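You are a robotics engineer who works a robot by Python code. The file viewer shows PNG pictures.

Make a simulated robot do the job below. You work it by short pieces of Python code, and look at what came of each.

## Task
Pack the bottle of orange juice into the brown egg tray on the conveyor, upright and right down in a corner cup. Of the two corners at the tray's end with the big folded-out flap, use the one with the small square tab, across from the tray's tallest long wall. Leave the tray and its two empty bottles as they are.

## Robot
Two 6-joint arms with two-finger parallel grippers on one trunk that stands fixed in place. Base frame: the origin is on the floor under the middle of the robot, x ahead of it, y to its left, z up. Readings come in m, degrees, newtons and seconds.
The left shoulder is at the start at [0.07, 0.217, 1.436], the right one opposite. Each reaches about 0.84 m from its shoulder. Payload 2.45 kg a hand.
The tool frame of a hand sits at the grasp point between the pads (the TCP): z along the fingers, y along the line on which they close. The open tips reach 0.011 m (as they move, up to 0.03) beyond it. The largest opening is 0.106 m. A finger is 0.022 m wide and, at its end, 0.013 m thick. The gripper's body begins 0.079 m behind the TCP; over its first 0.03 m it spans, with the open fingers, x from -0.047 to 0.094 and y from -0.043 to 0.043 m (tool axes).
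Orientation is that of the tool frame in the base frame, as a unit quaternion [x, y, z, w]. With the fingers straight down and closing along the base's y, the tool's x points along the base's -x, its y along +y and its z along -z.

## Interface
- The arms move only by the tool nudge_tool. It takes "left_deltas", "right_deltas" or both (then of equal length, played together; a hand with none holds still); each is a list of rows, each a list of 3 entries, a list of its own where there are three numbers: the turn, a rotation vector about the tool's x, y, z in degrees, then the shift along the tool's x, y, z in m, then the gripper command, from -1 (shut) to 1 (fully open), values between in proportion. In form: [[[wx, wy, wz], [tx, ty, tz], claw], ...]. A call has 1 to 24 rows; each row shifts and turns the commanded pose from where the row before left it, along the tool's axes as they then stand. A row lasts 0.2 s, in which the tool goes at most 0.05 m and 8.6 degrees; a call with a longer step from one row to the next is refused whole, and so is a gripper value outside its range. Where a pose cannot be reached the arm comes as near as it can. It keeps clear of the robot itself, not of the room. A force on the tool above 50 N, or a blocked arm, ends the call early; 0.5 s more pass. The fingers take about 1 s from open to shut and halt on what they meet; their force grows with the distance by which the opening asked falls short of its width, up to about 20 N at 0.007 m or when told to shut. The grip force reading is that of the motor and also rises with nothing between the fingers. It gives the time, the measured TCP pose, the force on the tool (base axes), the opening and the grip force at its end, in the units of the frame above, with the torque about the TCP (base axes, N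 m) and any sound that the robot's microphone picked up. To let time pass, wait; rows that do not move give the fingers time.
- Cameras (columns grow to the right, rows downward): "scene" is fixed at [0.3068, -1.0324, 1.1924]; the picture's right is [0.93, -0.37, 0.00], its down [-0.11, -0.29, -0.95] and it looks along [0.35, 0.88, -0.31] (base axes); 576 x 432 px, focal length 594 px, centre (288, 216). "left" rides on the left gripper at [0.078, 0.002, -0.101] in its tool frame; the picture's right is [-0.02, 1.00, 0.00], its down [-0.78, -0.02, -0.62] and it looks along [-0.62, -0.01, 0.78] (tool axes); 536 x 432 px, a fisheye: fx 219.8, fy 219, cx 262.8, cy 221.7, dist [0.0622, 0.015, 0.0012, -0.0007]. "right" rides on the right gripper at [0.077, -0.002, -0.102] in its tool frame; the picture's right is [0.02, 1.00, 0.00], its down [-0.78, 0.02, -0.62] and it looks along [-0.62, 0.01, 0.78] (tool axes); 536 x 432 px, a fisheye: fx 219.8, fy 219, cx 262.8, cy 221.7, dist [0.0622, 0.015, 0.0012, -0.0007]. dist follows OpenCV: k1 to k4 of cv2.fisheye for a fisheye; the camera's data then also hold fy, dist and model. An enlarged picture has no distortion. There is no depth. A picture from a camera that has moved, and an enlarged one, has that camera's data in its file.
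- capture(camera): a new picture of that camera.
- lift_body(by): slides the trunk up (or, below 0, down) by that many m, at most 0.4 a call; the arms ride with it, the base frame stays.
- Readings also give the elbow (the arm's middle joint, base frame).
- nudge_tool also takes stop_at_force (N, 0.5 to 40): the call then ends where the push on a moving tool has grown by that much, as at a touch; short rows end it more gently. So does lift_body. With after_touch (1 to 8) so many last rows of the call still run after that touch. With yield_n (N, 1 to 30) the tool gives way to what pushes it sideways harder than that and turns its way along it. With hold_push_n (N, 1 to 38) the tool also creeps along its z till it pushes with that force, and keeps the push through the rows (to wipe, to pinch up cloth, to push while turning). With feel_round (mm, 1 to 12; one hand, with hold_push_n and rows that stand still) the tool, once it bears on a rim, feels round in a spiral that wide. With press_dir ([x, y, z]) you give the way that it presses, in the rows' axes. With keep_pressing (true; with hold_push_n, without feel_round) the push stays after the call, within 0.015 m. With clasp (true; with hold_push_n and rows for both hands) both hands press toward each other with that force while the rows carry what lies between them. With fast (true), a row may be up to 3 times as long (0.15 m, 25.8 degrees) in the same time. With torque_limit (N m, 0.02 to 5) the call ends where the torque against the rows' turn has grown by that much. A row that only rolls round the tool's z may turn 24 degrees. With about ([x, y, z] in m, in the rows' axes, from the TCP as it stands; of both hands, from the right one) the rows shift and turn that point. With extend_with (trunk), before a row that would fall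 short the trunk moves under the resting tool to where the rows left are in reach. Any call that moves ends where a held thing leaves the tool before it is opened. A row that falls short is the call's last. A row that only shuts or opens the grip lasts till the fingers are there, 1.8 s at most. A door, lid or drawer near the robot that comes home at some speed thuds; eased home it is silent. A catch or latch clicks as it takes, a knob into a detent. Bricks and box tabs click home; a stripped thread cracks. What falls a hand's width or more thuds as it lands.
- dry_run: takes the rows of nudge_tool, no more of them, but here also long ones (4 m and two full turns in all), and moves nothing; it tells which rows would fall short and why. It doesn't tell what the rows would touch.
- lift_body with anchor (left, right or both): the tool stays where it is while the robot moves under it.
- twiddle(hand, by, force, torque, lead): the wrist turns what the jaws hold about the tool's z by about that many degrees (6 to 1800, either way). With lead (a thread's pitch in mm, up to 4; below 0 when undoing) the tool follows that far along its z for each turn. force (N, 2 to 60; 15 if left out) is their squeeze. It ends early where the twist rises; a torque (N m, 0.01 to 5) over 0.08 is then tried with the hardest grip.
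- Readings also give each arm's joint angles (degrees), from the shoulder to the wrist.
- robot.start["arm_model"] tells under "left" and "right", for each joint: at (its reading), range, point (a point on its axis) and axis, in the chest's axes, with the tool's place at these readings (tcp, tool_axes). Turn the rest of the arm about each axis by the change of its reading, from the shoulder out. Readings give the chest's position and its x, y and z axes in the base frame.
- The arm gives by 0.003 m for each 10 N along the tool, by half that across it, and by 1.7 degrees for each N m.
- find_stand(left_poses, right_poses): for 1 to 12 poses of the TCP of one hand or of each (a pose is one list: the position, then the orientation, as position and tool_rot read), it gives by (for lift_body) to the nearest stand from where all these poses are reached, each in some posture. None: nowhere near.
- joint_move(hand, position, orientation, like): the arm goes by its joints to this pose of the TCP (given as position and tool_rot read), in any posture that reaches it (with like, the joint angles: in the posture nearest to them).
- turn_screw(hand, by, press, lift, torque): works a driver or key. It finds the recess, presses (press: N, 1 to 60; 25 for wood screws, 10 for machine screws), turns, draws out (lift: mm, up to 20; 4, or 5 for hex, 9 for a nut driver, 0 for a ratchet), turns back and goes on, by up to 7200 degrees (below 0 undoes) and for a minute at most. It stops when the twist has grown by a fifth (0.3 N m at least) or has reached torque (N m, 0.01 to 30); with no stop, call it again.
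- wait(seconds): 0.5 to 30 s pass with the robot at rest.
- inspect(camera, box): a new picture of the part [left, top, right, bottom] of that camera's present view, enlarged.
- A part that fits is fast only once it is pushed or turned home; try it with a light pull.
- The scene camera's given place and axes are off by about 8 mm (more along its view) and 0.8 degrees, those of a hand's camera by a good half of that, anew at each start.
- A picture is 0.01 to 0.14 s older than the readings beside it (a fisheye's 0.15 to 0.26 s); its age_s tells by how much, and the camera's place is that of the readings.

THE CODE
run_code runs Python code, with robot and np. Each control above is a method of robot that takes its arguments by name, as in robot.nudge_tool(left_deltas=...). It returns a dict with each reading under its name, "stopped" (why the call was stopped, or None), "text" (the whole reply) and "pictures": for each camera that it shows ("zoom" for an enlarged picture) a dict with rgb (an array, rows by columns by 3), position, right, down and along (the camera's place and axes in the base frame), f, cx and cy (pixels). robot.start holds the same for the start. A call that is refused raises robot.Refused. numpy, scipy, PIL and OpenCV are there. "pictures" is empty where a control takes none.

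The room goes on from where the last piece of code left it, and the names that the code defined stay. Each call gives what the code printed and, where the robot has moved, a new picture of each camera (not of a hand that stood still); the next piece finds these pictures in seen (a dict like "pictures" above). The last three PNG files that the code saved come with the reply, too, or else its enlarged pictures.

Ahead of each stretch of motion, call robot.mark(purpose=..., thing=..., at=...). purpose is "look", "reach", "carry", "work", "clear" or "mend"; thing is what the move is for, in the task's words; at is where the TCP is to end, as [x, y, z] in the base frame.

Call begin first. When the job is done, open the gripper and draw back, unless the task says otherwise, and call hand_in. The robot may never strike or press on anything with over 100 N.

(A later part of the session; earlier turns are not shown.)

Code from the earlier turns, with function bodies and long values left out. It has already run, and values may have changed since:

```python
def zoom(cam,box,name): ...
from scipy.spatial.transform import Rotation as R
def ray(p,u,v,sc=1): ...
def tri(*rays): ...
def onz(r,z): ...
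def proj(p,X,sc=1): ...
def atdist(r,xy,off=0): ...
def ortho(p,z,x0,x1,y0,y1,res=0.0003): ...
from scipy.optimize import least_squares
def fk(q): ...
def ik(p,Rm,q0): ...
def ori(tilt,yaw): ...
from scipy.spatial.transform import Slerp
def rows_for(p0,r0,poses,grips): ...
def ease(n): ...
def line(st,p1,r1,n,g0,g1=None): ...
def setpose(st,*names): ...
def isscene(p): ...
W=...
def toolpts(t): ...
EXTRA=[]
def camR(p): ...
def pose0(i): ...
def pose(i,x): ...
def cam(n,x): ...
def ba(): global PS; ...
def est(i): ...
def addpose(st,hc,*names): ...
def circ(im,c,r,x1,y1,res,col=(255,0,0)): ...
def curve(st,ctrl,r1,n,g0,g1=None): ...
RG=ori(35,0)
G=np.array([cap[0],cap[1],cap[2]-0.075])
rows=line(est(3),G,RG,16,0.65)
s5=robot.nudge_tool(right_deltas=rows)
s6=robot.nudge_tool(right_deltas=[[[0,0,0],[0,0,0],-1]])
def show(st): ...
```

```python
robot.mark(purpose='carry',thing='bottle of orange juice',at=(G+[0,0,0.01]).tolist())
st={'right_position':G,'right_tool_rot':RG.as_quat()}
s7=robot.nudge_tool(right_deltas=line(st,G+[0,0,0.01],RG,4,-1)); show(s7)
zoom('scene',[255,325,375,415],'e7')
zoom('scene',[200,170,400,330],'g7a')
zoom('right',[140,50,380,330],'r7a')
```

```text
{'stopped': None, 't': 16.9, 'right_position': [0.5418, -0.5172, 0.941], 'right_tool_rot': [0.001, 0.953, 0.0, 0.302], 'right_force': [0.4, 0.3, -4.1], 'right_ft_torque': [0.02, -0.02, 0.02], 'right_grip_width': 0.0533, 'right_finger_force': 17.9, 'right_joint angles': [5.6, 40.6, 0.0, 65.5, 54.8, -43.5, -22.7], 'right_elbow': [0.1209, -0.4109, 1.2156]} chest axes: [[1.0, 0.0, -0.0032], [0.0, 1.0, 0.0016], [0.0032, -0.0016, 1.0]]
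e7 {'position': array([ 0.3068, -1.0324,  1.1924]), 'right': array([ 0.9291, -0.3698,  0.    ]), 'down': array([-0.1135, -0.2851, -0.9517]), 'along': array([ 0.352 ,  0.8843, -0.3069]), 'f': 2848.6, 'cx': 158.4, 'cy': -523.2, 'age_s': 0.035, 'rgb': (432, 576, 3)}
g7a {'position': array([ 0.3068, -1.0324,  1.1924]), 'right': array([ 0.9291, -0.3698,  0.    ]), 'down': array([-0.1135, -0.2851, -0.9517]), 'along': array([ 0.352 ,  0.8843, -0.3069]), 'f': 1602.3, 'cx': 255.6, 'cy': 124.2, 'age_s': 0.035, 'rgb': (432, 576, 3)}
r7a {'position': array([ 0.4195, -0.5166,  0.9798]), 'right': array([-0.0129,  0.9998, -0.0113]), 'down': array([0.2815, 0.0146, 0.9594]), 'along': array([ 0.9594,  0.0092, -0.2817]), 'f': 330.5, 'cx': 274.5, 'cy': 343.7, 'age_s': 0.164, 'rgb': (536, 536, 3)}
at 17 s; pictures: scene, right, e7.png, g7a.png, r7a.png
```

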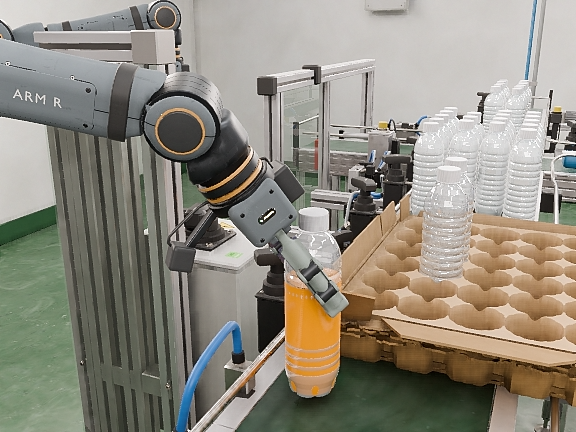

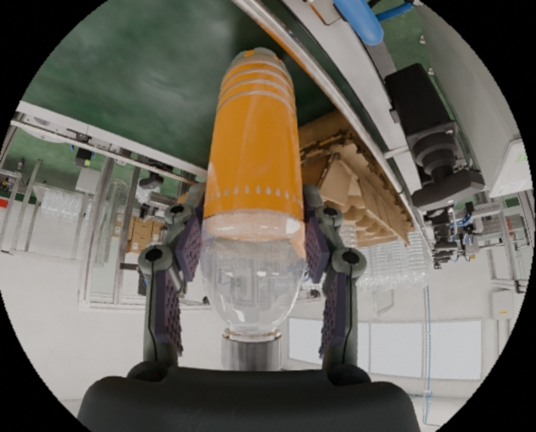

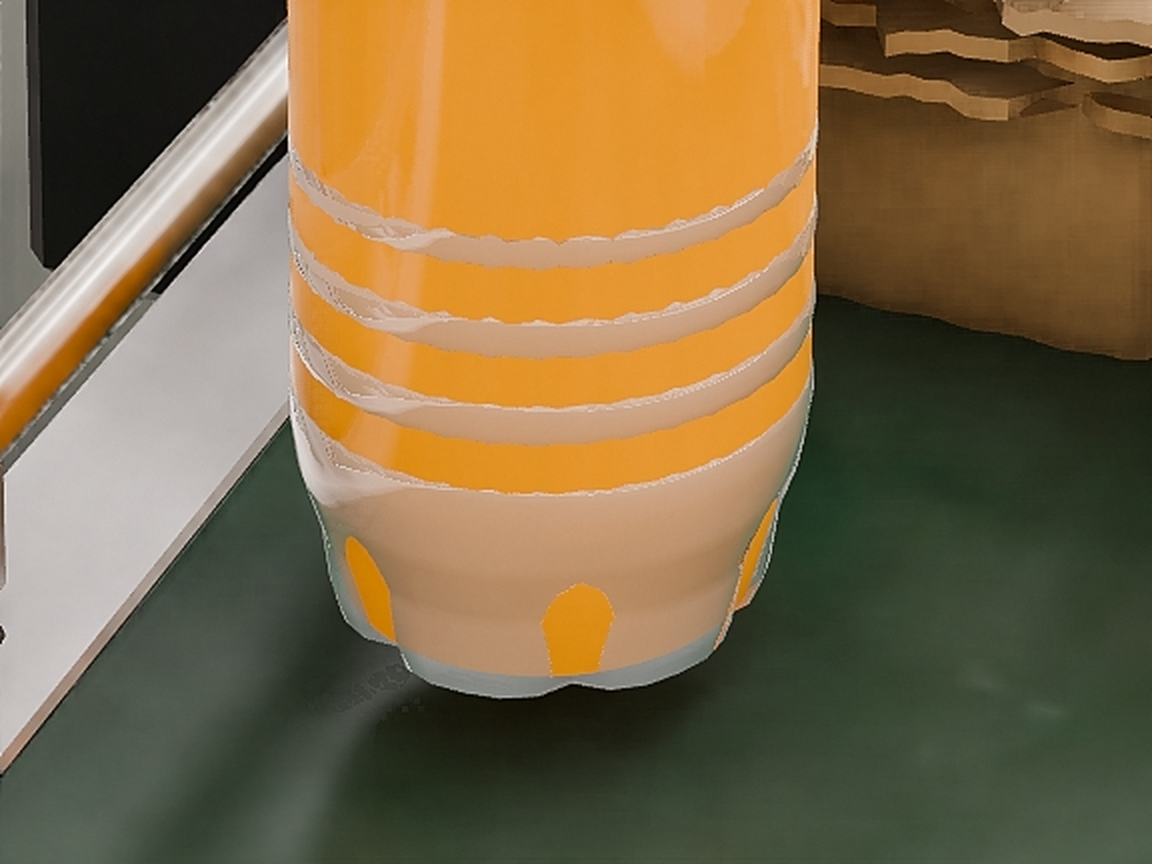

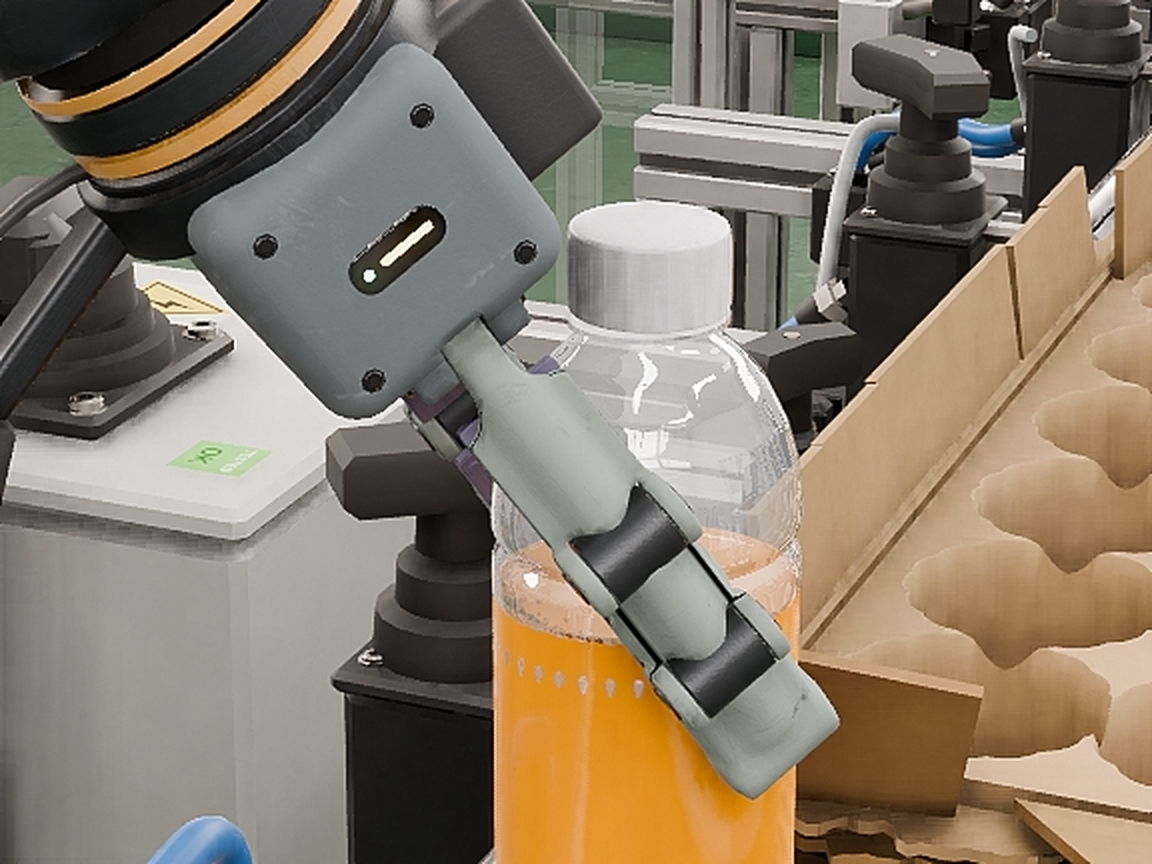

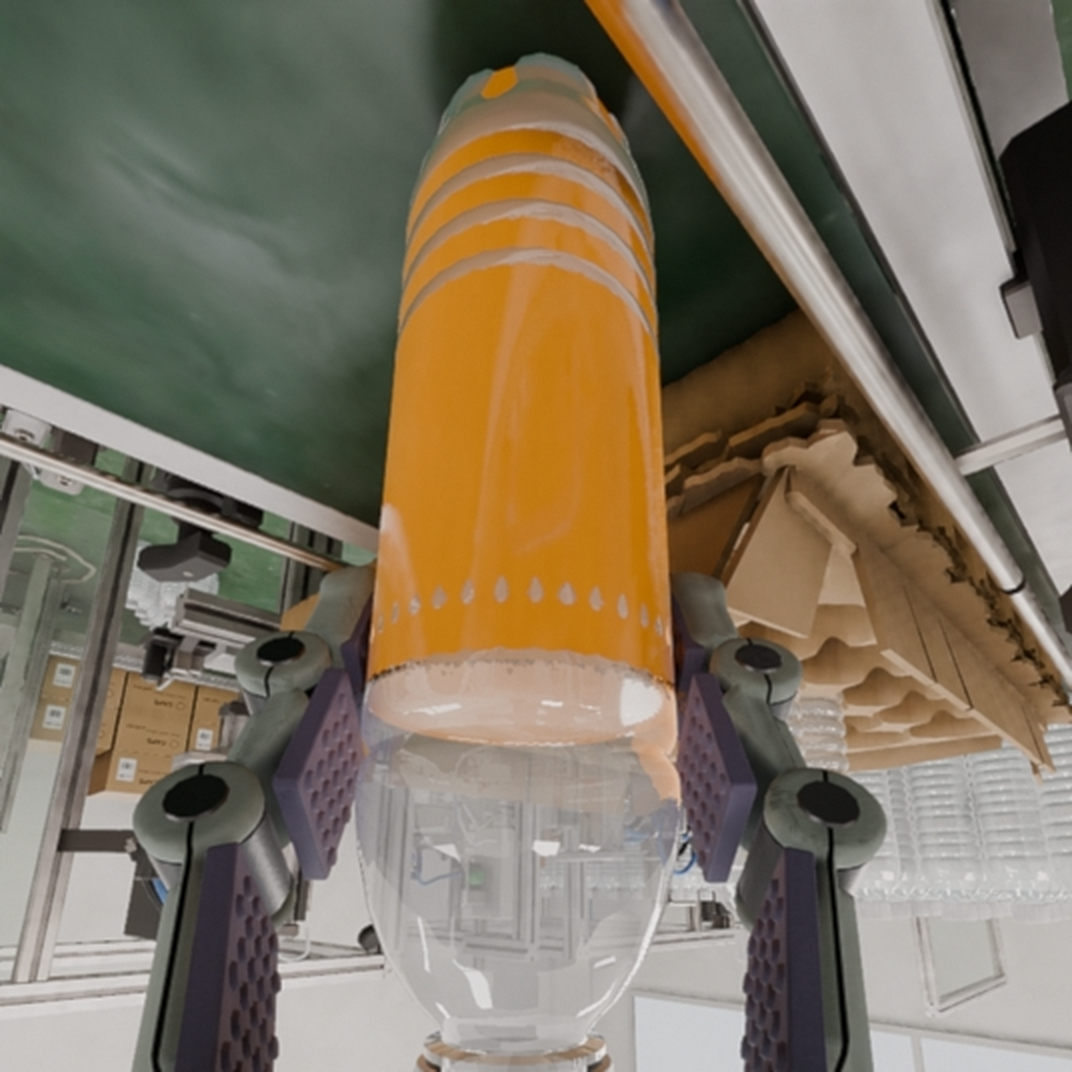

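```python
cup=np.array([0.662,-0.437])
st={'right_position':G+[0,0,0.01],'right_tool_rot':RG.as_quat()}
T1=np.array([cup[0],cup[1],1.008])
rows,P=curve(st,[[G[0],G[1],1.01],[G[0],G[1],1.068],[cup[0],cup[1],1.068],[cup[0],cup[1],1.02],T1],RG,24,-1)
print(np.c_[P[:,:2],P[:,2]-G[2]+0.798][6:])
d=robot.dry_run(right_deltas=rows)['text'];print(d)
if 'every row is in reach' in d:
    robot.mark(purpose='carry',thing='bottle of orange juice',at=T1.tolist())
    s8=robot.nudge_tool(right_deltas=rows); show(s8)
    zoom('scene',[325,235,445,325],'g8a')
    zoom('scene',[260,70,460,320],'g8b')
    zoom('right',[185,5,345,165],'r8b')
```

```text
[[ 0.5415 -0.5157  0.8702]
 [ 0.5415 -0.5157  0.8864]
 [ 0.5415 -0.5157  0.9037]
 [ 0.5454 -0.5131  0.9206]
 [ 0.5585 -0.5046  0.9303]
 [ 0.5739 -0.4946  0.9346]
 [ 0.5896 -0.4843  0.9364]
 [ 0.6051 -0.4741  0.9367]
 [ 0.6203 -0.4643  0.936 ]
 [ 0.6346 -0.4549  0.9342]
 [ 0.6478 -0.4462  0.9303]
 [ 0.6585 -0.4393  0.9229]
 [ 0.662  -0.437   0.9106]
 [ 0.662  -0.437   0.8991]
 [ 0.662  -0.437   0.8897]
 [ 0.662  -0.437   0.8827]
 [ 0.662  -0.437   0.8782]
 [ 0.662  -0.437   0.8767]]
every row is in reach
{'stopped': None, 't': 22.1, 'right_position': [0.6627, -0.4385, 1.0099], 'right_tool_rot': [0.001, 0.953, 0.0, 0.302], 'right_force': [-0.2, -0.4, -4.6], 'right_ft_torque': [0.01, 0.0, 0.03], 'right_grip_width': 0.0533, 'right_finger_force': 17.0, 'right_joint angles': [28.2, 26.8, 0.0, 59.2, 32.5, -55.9, -15.9], 'right_elbow': [0.2222, -0.3483, 1.2179]} chest axes: [[1.0, 0.0, -0.0038], [0.0, 1.0, 0.0012], [0.0038, -0.0012, 1.0]]
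g8a {'position': array([ 0.3068, -1.0324,  1.1924]), 'right': array([ 0.9291, -0.3698,  0.    ]), 'down': array([-0.1135, -0.2851, -0.9517]), 'along': array([ 0.352 ,  0.8843, -0.3069]), 'f': 2848.6, 'cx': -177.6, 'cy': -91.2, 'age_s': 0.046, 'rgb': (432, 576, 3)}
g8b {'position': array([ 0.3068, -1.0324,  1.1924]), 'right': array([ 0.9291, -0.3698,  0.    ]), 'down': array([-0.1135, -0.2851, -0.9517]), 'along': array([ 0.352 ,  0.8843, -0.3069]), 'f': 1025.5, 'cx': 163.6, 'cy': 252.3, 'age_s': 0.046, 'rgb': (432, 576, 3)}
r8b {'position': array([ 0.5409, -0.4387,  1.0483]), 'right': array([-0.0121,  0.9998, -0.0129]), 'down': array([0.2823, 0.0159, 0.9592]), 'along': array([ 0.9593,  0.008 , -0.2825]), 'f': 468.7, 'cx': 260.5, 'cy': 659.5, 'age_s': 0.176, 'rgb': (536, 536, 3)}
at 22 s; pictures: scene, right, g8a.png, g8b.png, r8b.png
```

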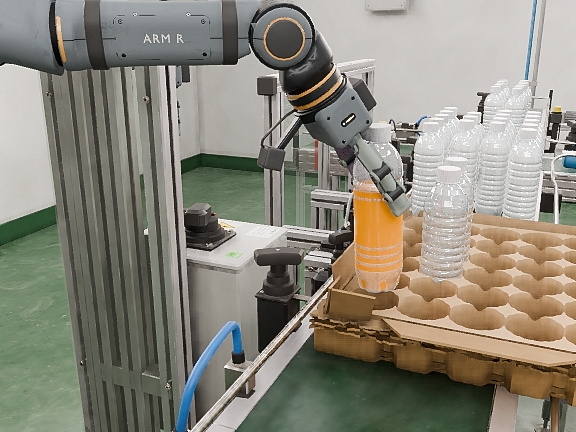

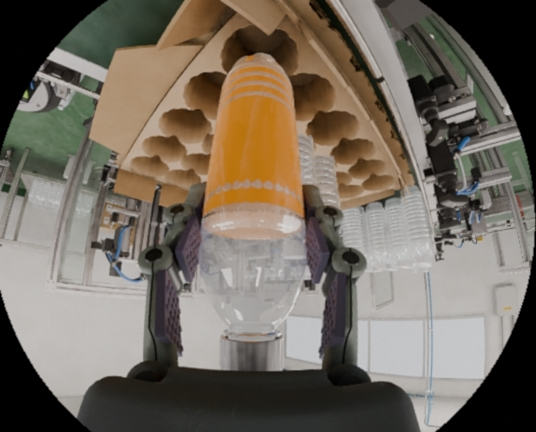

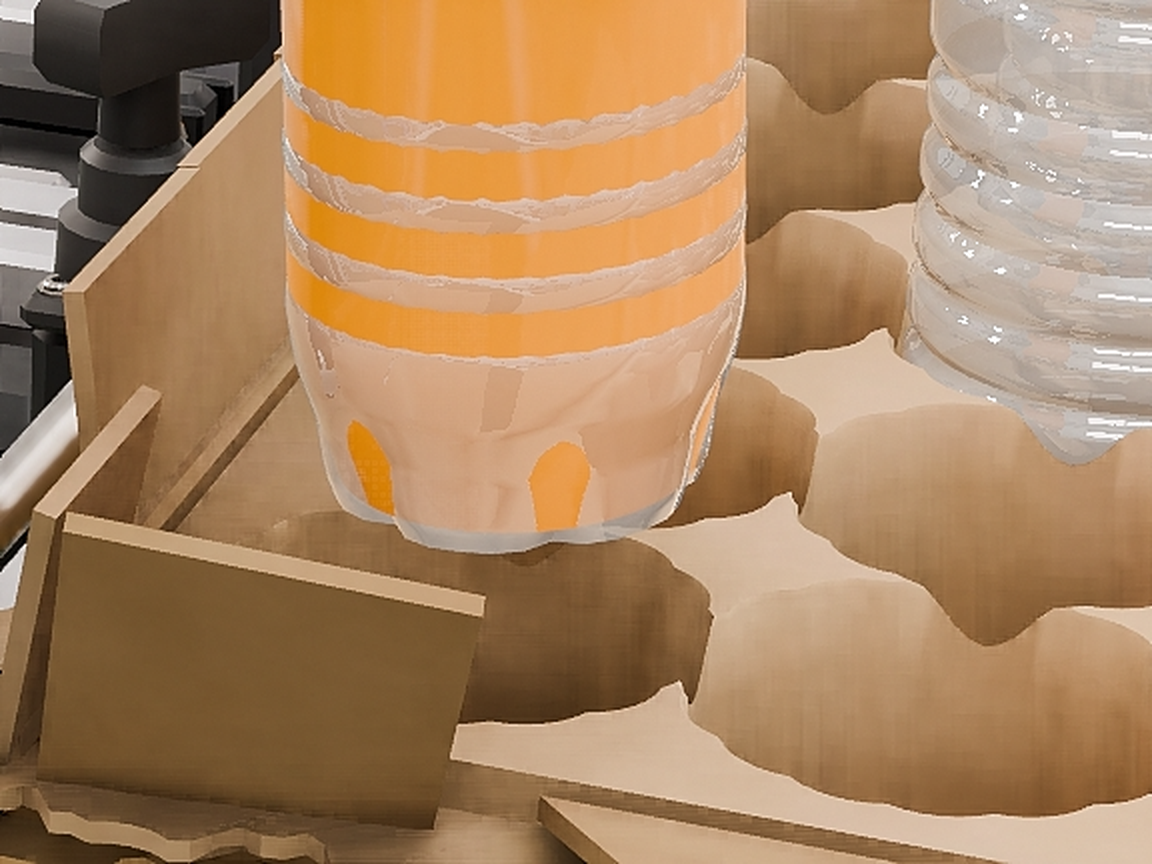

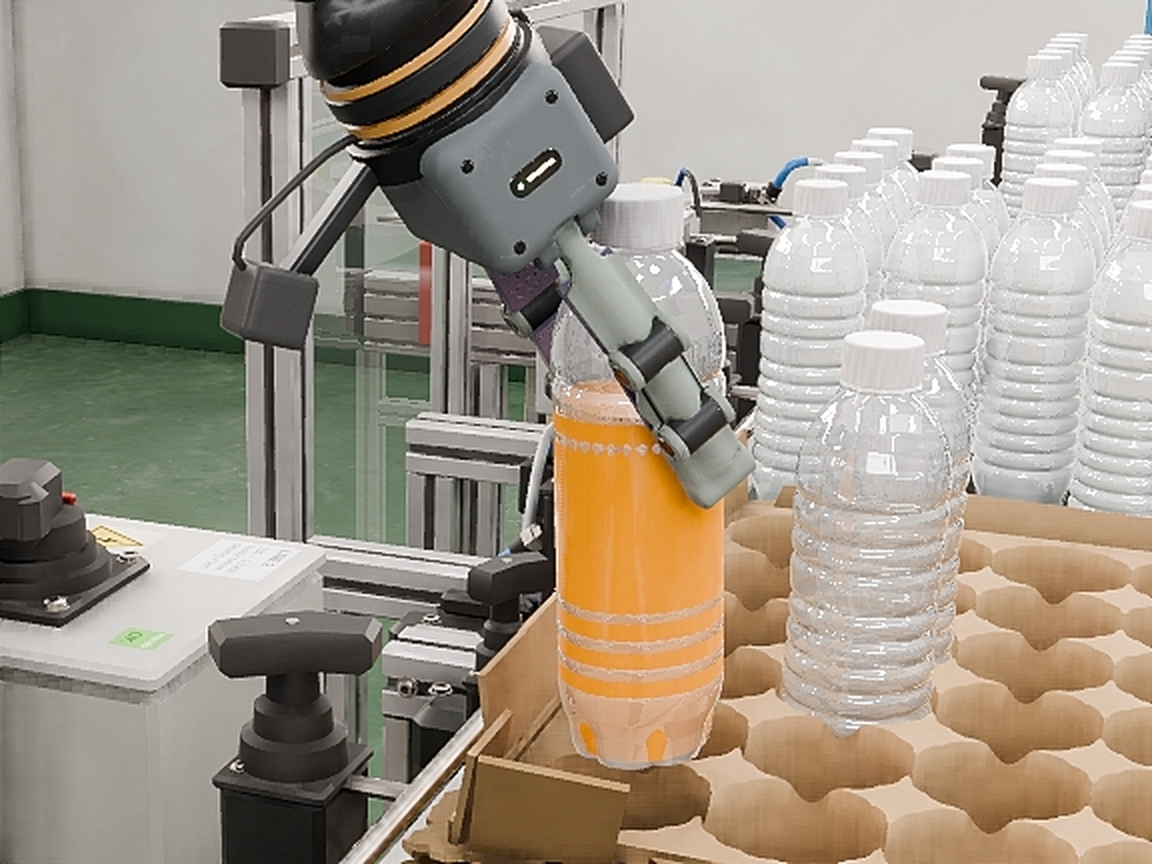

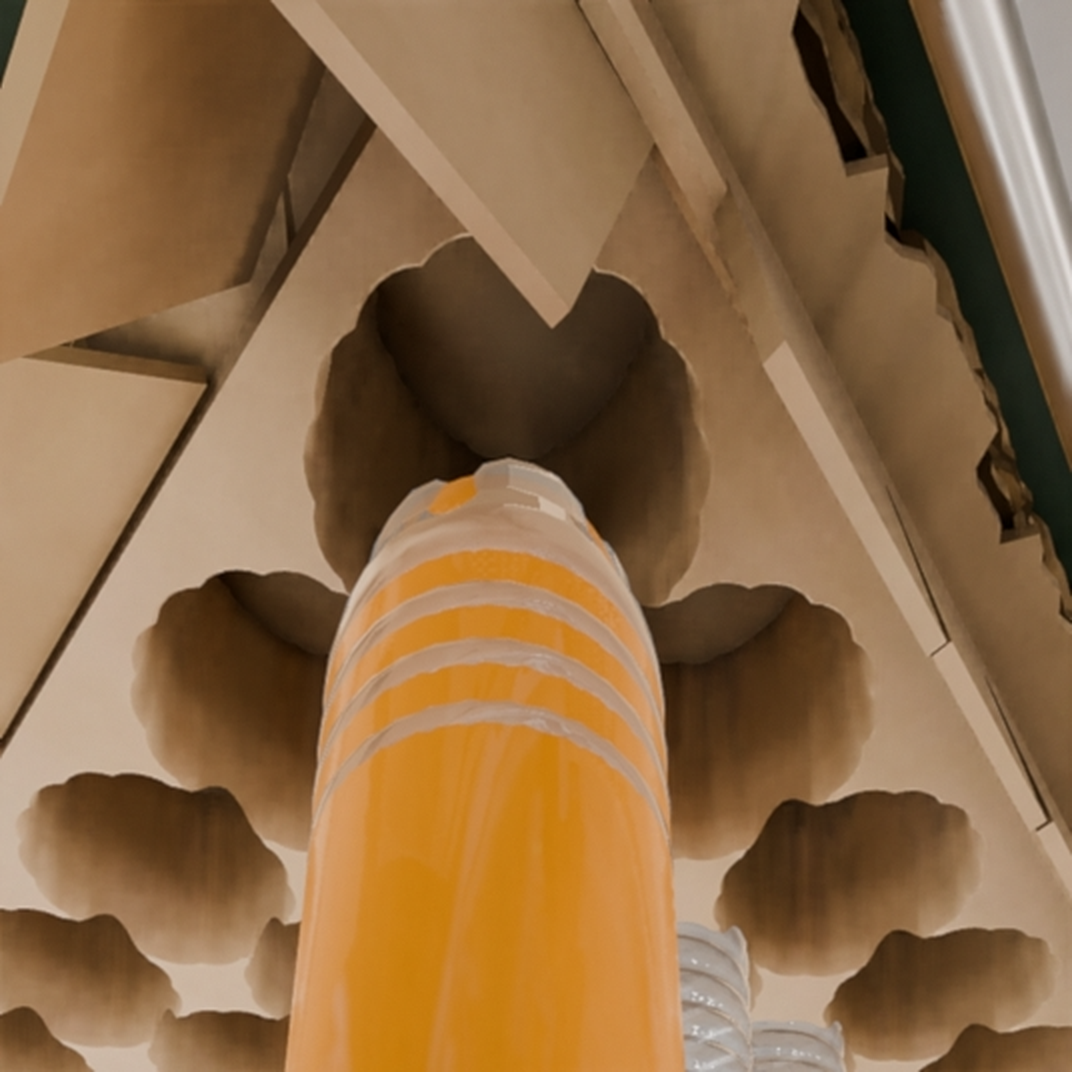

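```python
zoom('right',[140,50,380,330],'r8a')
zoom('scene',[320,112,440,202],'g8c')
addpose(s8,'r8b','r8a','g8b')
EXTRA.append(('g8b',[(467,166),(551,96),(519,247),(601,179)]))
W['tabB']+= [('r8b',553,329),('g8a',161,393)]
W['wallA']+= [('r8b',764,365),('g8a',84,293)]
W['slit1'].append(('r8b',939,650)); W['slit2'].append(('r8b',1043,827))
X,WP=ba()
print('pose',pose(4,X)[0],pose(4,X)[1].as_quat())
def midray(n,ul,ur,v,v2=None):
    c=cam(n,X); o,a=ray(c,ul,v,2); _,b=ray(c,ur,v if v2 is None else v2,2); d=a+b; return o,d/np.linalg.norm(d)
def edgeplane(n,L,Rr):
    c=cam(n,X); ns=[]
    for e in (L,Rr):
        m=np.cross(ray(c,*e[0],2)[1],ray(c,*e[1],2)[1]); ns.append(m/np.linalg.norm(m))
    m=ns[0]+ns[1]; return c['position'],m/np.linalg.norm(m)
def axis(pl,z):
    A=np.array([n[:2] for o,n in pl]); b=np.array([n@o-n[2]*z for o,n in pl]); return np.linalg.solve(A,b)
ph=edgeplane('r8b',[(312,830),(287,1068)],[(670,840),(685,1068)])
o,a=midray('g8a',286,745,230); _,b=midray('g8b',553,726,350); m=np.cross(a,b); ps=(o,m/np.linalg.norm(m))
for z in(0.878,0.91,1.009,1.084): print(z,axis([ph,ps],z))
zt=WP['diamond'][2]; c=cam('r8b',X)
pts=np.array([onz(ray(c,u,v,2),zt)[:2] for u,v in[(455,236),(395,270),(335,345),(305,460),(315,535),(343,585),(630,282),(680,355),(712,470),(700,545),(670,595)]])
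r=least_squares(lambda x:np.linalg.norm(pts-x[:2],axis=1)-x[2],[0.66,-0.44,0.03]); print('cup',r.x,r.fun)
```

```text
r8a {'position': array([ 0.5409, -0.4387,  1.0483]), 'right': array([-0.0121,  0.9998, -0.0129]), 'down': array([0.2823, 0.0159, 0.9592]), 'along': array([ 0.9593,  0.008 , -0.2825]), 'f': 330.5, 'cx': 274.5, 'cy': 343.7, 'age_s': 0.176, 'rgb': (536, 536, 3)}
g8c {'position': array([ 0.3068, -1.0324,  1.1924]), 'right': array([ 0.9291, -0.3698,  0.    ]), 'down': array([-0.1135, -0.2851, -0.9517]), 'along': array([ 0.352 ,  0.8843, -0.3069]), 'f': 2848.6, 'cx': -153.6, 'cy': 499.2, 'age_s': 0.046, 'rgb': (432, 576, 3)}
cap [ 0.5433 -0.5134  1.0039] [[-2.7, 2.8], [-0.3, 0.6], [0.6, 3.6], [-0.2, -1.7]]
slit1 [ 0.6553 -0.3702  0.9014] [[1.2, -0.6], [0.6, 0.2], [1.0, -0.1], [0.2, -1.2], [-1.3, 0.0]]
slit2 [ 0.6885 -0.3356  0.9018] [[0.4, -1.5], [0.2, 0.2], [0.3, -1.3], [-0.5, -0.8], [-0.2, 0.9]]
screw [ 0.5672 -0.3474  0.9097] [[0.9, 1.5], [-0.7, 0.7], [0.8, -0.2]]
screw2 [ 0.741  -0.186   0.8592] [[0.1, -0.1], [-0.0, -0.0]]
screw3 [ 0.8378 -0.0551  0.8511] [[-0.5, 1.0], [0.0, 0.5]]
diamond [ 0.7082 -0.437   0.8616] [[0.1, -1.4], [1.1, -0.4], [-1.5, 0.0], [0.2, -0.2]]
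tabA [ 0.5884 -0.4687  0.9006] [[-0.2, -0.3], [-0.6, -0.4], [0.5, 0.9], [0.6, -0.3]]
tabB [ 0.6209 -0.4306  0.897 ] [[-1.3, 0.4], [-0.4, 0.3], [0.4, 0.1], [1.5, -1.0], [3.6, -1.2]]
wallA [ 0.6215 -0.4059  0.9014] [[0.4, -0.7], [-0.3, 1.0], [-0.1, -0.4], [1.3, -1.5]]
rag [ 0.5794 -0.4373  0.8494] [[0.5, 0.1], [-0.5, -0.2]]
cap2 [ 0.5417 -0.5158  1.0043] [[-1.2, 0.9], [-0.2, 1.0]]
g0b [-0.4  0. ]; g0b [ 0.3 -0.4]; g0b [0.1 0.5]; g0b [ 0.6 -0.4]; g1b [ 0.5 -0.5]; g1b [-0.3 -0.3]; g1b [0.4 0.4]; g1b [-0.1 -0.8]; g2b [1.2 0.4]; g2b [-0.1  0. ]; g2b [-1.2  0.2]; g2b [-0.6  0.6]; g8b [-0.4  0.1]; g8b [-0.3  0.8]; g8b [-0.4  0.5]; g8b [-0.5  0.2]; r0z [ 1.1 -0.6]; r0z [ 1.9 -1.6]; r0z [-1.5  0.2]; r0z [-1.5  0.3]; g0a [-4.9 -0.2]; r1a [ 4. -0.]; r1a [ 2.9 -1. ]; r1a [-5.8  1. ]; r1a [-1.3 -0.3]; g1a [ 1.6 -2.4]; 
scene [-0.0005 -0.0045  0.0014] [ 0.0716  0.0633 -0.1047] hand [-0.0019  0.0047  0.0108] [-0.3286  0.1224 -0.1955] tool [ 0.017  -0.0352 -0.1236 -0.0915  0.0264  0.0112  0.0101] pose [ 0.0003 -0.0001 -0.      0.0009 -0.0013 -0.0004  0.0002 -0.0002  0.0002
 -0.0014 -0.0036 -0.0008  0.0001 -0.      0.0001  0.0001  0.0006  0.0002
 -0.0002  0.0003 -0.0003 -0.0004  0.0026  0.0015 -0.0004  0.0001  0.
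  0.0008  0.0019 -0.0012]
cap sd [0.0009 0.0005 0.0011]
pose [ 0.6624 -0.4378  1.0096] [-0.0019 -0.9537  0.     -0.3009]
0.878 [ 0.6695 -0.4381]
0.91 [ 0.6677 -0.438 ]
1.009 [ 0.6623 -0.4376]
1.084 [ 0.6583 -0.4373]
cup [ 0.6627 -0.4364  0.0339] [ 0.0003 -0.0001 -0.0003  0.0002  0.0006 -0.0005 -0.     -0.0005  0.0005
  0.0006 -0.0006]
at 22 s; pictures: r8a.png, g8c.png
```

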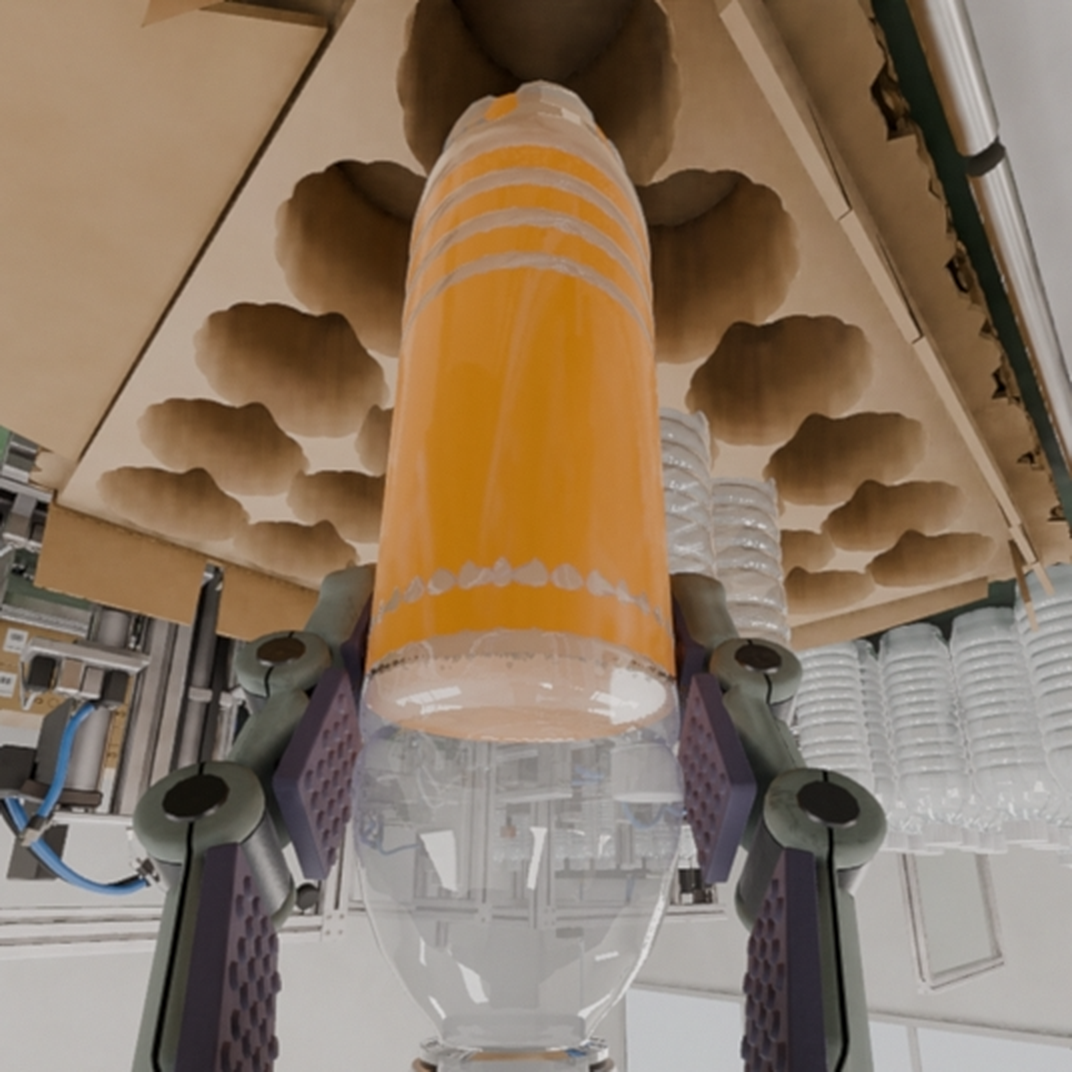

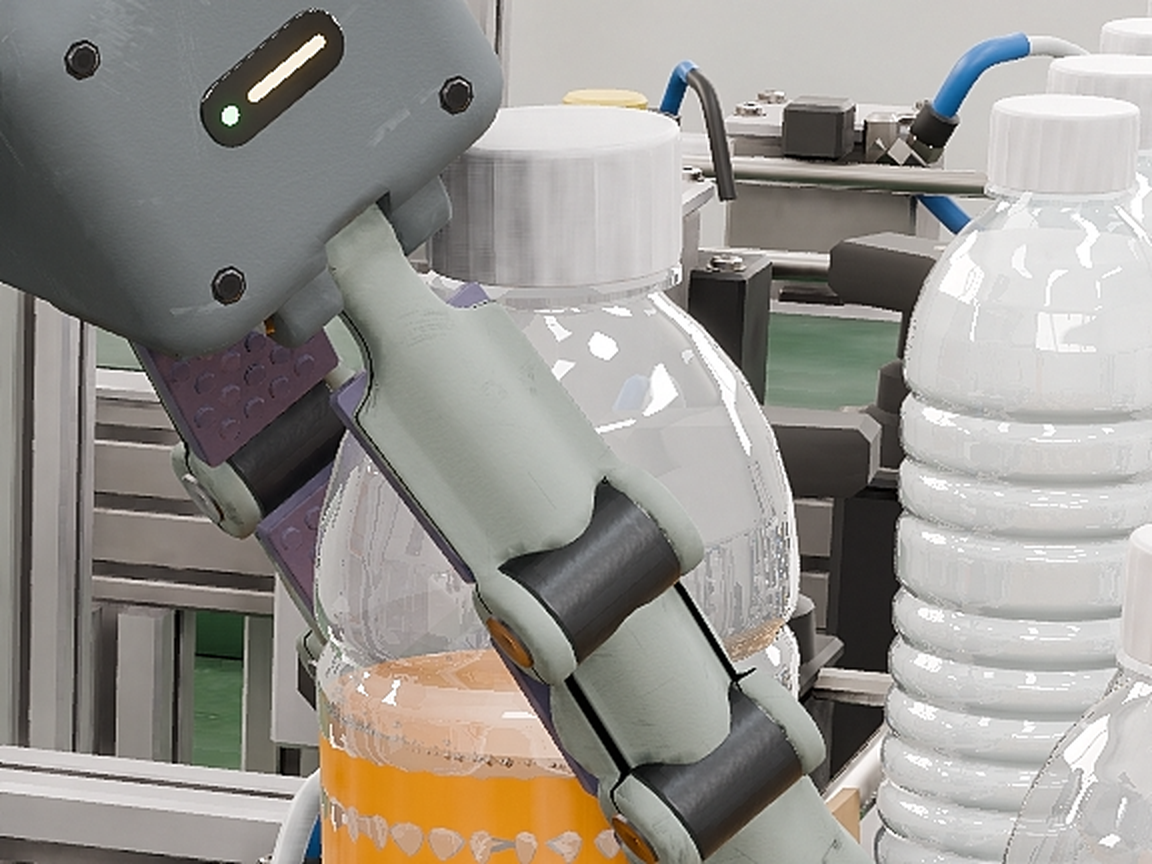

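```python
p0,r0=pose(4,X)
r1=R.from_euler('y',3.1,degrees=True)*R.from_euler('x',0.2,degrees=True)*r0
print('tilt after',np.degrees(np.arcsin(r1.as_matrix()[0,2])), 'foot dir',(r1*r0.inv()).apply([0.0072,-0.0005,-0.131]))
sl=Slerp([0,1],R.concatenate([r0,r1]))
dz=np.cumsum([0.002,0.004,0.005,0.006,0.01,0.01,0.01,0.008,0.005,0.003]+[0.0012]*14)
al=np.r_[ease(4),np.ones(20)]
poses=[(p0+[0.0003*a,0.0012*a,-d],sl(a)) for a,d in zip(al,dz)]
rows=rows_for(p0,r0,poses,[-1]*24); print(poses[-1][0])
d=robot.dry_run(right_deltas=rows)['text'];print(d)
if 'every row is in reach' in d:
    robot.mark(purpose='carry',thing='bottle of orange juice',at=[0.6627,-0.4366,0.935])
    s9=robot.nudge_tool(right_deltas=rows,stop_at_force=6); show(s9)
    zoom('scene',[260,130,480,370],'g9b')
    zoom('right',[140,50,380,330],'r9a')
```

```text
tilt after 31.924582626646167 foot dir [ 0.0001 -0.     -0.1312]
[ 0.6627 -0.4366  0.9298]
every row is in reach
{'stopped': "stopped in row 23 (right hand): the force on the tool changed by as much as was asked; the commanded pose now lies on the row's line, as far along as the tool got", 't': 28.0, 'right_position': [0.6629, -0.4364, 0.9364], 'right_tool_rot': [0.001, 0.961, 0.001, 0.276], 'right_force': [-0.5, -0.2, 0.4], 'right_ft_torque': [-0.02, -0.02, -0.02], 'right_grip_width': 0.0533, 'right_finger_force': 16.9, 'right_joint angles': [37.1, 22.3, 0.0, 34.9, 32.4, -44.9, -26.0], 'right_elbow': [0.2598, -0.3296, 1.2365]} stopped in row 23 (right hand): the force on the tool changed by as much as was asked; the commanded pose now lies on the row's line, as far along as the tool got
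g9b {'position': array([ 0.3068, -1.0324,  1.1924]), 'right': array([ 0.9291, -0.3698,  0.    ]), 'down': array([-0.1135, -0.2851, -0.9517]), 'along': array([ 0.352 ,  0.8843, -0.3069]), 'f': 1068.2, 'cx': 140.4, 'cy': 154.8, 'age_s': 0.036, 'rgb': (432, 576, 3)}
r9a {'position': array([ 0.5454, -0.4388,  0.9828]), 'right': array([-0.0164,  0.9998, -0.0079]), 'down': array([0.334 , 0.013 , 0.9425]), 'along': array([ 0.9424,  0.0128, -0.3342]), 'f': 330.5, 'cx': 274.5, 'cy': 343.7, 'age_s': 0.165, 'rgb': (536, 536, 3)}
at 28 s; pictures: scene, right, g9b.png, r9a.png
```

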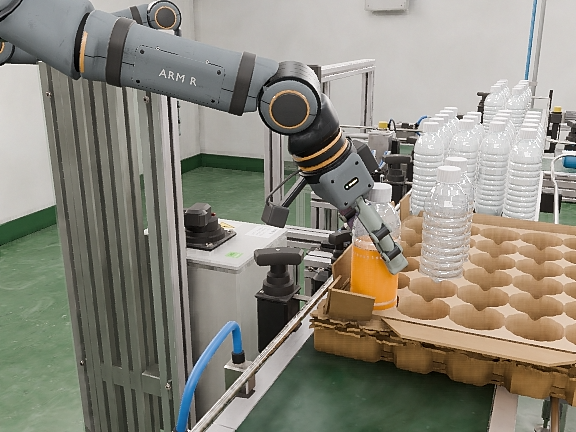

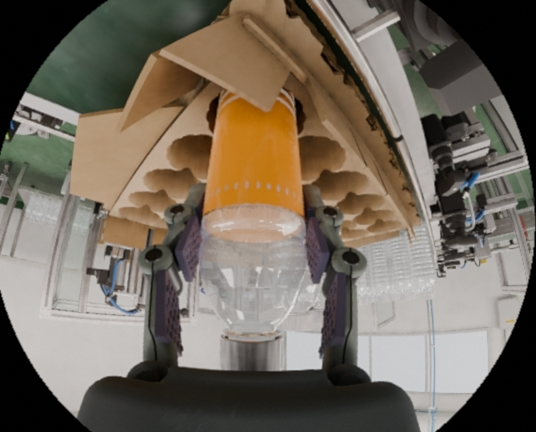

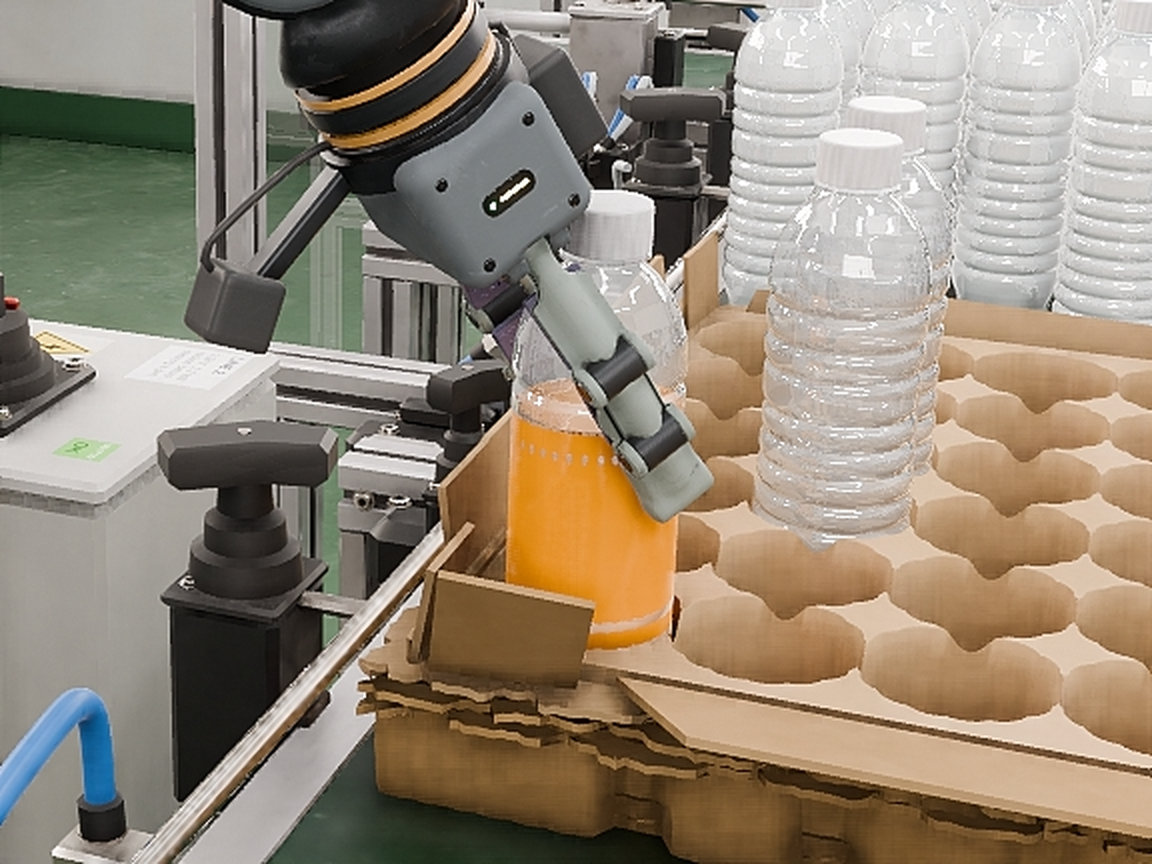

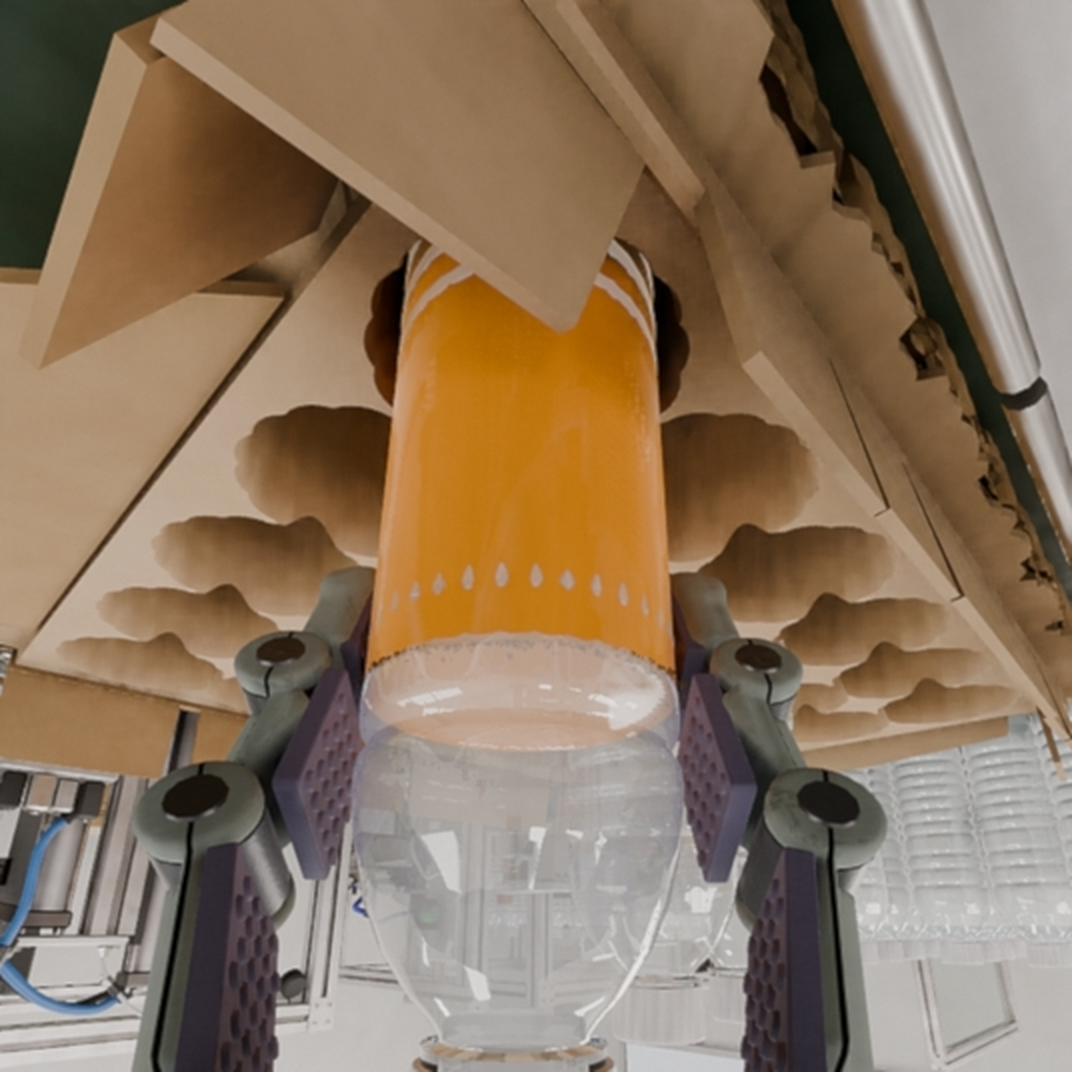

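```python
zoom('scene',[320,165,440,255],'g9c')
c=cam('g9b',X)
print('cap top',atdist(ray(c,609,201,2),np.array([0.6627,-0.4364])))
print('expected px',proj(c,[[0.6627,-0.4364,1.010],[0.6627,-0.4364,0.875]],2),'seen foot mid',(506+676)/2)
# cup floor from its far edge, seen from two places
a=ray(cam('r4d',X),500,350,2); b=ray(cam('r8b',X),510,460,2); print('floor far edge',tri(a,b))
```

```text
g9c {'position': array([ 0.3068, -1.0324,  1.1924]), 'right': array([ 0.9291, -0.3698,  0.    ]), 'down': array([-0.1135, -0.2851, -0.9517]), 'along': array([ 0.352 ,  0.8843, -0.3069]), 'f': 2848.6, 'cx': -153.6, 'cy': 244.8, 'age_s': 0.036, 'rgb': (432, 576, 3)}
cap top [ 0.6638 -0.4371  1.01  ]
expected px [[605.072  200.9547]
 [587.902  570.937 ]] seen foot mid 591.0
floor far edge (array([ 0.6902, -0.4367,  0.8041]), [0.0001, 0.0001])
at 28 s; pictures: g9c.png
```

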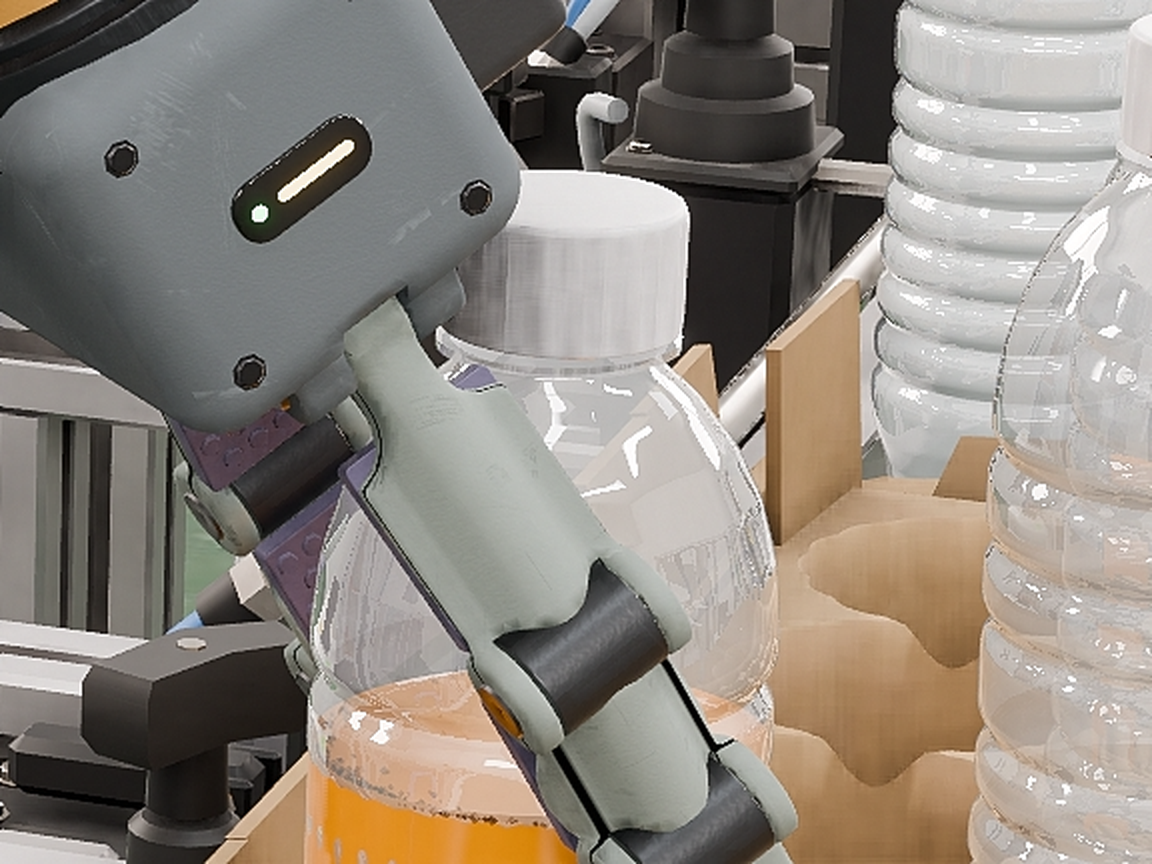

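```python
p=np.array(s9['right_position']); r=R.from_quat(s9['right_tool_rot']); zt_=r.as_matrix()[:,2]
end=p-0.19*zt_
rows=[[[0,0,0],[0,0,0],0.7]]+line(s9,end,r,12,0.7,1.0)
d=robot.dry_run(right_deltas=rows)['text'];print(d,end)
if 'every row is in reach' in d:
    robot.mark(purpose='clear',thing='bottle of orange juice',at=end.tolist())
    sa=robot.nudge_tool(right_deltas=rows[:1]); show(sa)
    if sa['right_grip_width']>0.08:
        sb=robot.nudge_tool(right_deltas=rows[1:]); show(sb); print(sb['text'])
        zoom('scene',[290,140,530,370],'gf')
        zoom('right',[160,50,380,270],'rf')
```

```text
every row is in reach [ 0.5621 -0.4367  1.0974]
{'stopped': None, 't': 29.7, 'right_position': [0.6632, -0.4361, 0.9338], 'right_tool_rot': [0.001, 0.961, 0.001, 0.276], 'right_force': [-0.6, -0.4, 0.1], 'right_mean force': [-0.22, -0.09, -0.37], 'right_ft_torque': [0.01, -0.04, -0.02], 'right_grip_width': 0.0904, 'right_finger_force': 0.1, 'right_joint angles': [37.4, 22.2, 0.0, 34.1, 32.5, -44.6, -26.4], 'right_elbow': [0.2598, -0.33, 1.236]} chest axes: [[1.0, 0.0, -0.0034], [0.0, 1.0, 0.0007], [0.0034, -0.0007, 1.0]]
{'stopped': None, 't': 32.8, 'right_position': [0.5623, -0.4359, 1.0957], 'right_tool_rot': [0.002, 0.961, 0.002, 0.276], 'right_force': [-0.4, -0.3, -0.1], 'right_ft_torque': [0.01, 0.0, -0.01], 'right_grip_width': 0.1045, 'right_finger_force': 0.1, 'right_joint angles': [6.7, 47.9, 0.0, 95.9, 46.0, -68.6, 5.0], 'right_elbow': [0.1238, -0.4379, 1.2417]} chest axes: [[1.0, 0.0, -0.0028], [0.0, 1.0, 0.001], [0.0028, -0.001, 1.0]]
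t: 32.8
left_position: [0.5317, 0.2146, 0.9932]
left_tool_rot: [0.0, 1.0, 0.001, -0.001]
left_force: [0.6, -0.6, -0.5]
left_ft_torque: [0.02, -0.04, -0.01]
left_grip_width: 0.1059
left_finger_force: 0.0
left_joint angles: [21.8, -0.1, 0.0, 80.9, -0.1, -102.6, -0.1]
left_elbow: [0.2094, 0.2138, 1.1674]
right_position: [0.5623, -0.4359, 1.0957]
right_tool_rot: [0.002, 0.961, 0.002, 0.276]
right_force: [-0.4, -0.3, -0.1]
right_ft_torque: [0.01, 0.0, -0.01]
right_grip_width: 0.1045
right_finger_force: 0.1
right_joint angles: [6.7, 47.9, 0.0, 95.9, 46.0, -68.6, 5.0]
right_elbow: [0.1238, -0.4379, 1.2417]
right joints allow a turn about the tool's z of: [160.0, -170.0]
trunk travel left (down, up): [-0.909, 0.031]
chest position: [0.0035, -0.0008, 1.4362]
chest axes: [[1.0, 0.0, -0.0028], [0.0, 1.0, 0.001], [0.0028, -0.001, 1.0]]
gf {'position': array([ 0.3068, -1.0324,  1.1924]), 'right': array([ 0.9291, -0.3698,  0.    ]), 'down': array([-0.1135, -0.2851, -0.9517]), 'along': array([ 0.352 ,  0.8843, -0.3069]), 'f': 1114.7, 'cx': 58.9, 'cy': 142.7, 'age_s': 0.036, 'rgb': (432, 576, 3)}
rf {'position': array([ 0.4426, -0.4368,  1.1408]), 'right': array([-0.0132,  0.9999, -0.0081]), 'down': array([0.3347, 0.012 , 0.9422]), 'along': array([ 0.9422,  0.0097, -0.3348]), 'f': 411.8, 'cx': 247.3, 'cy': 430.1, 'age_s': 0.165, 'rgb': (536, 536, 3)}
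at 33 s; pictures: scene, right, gf.png, rf.png
```

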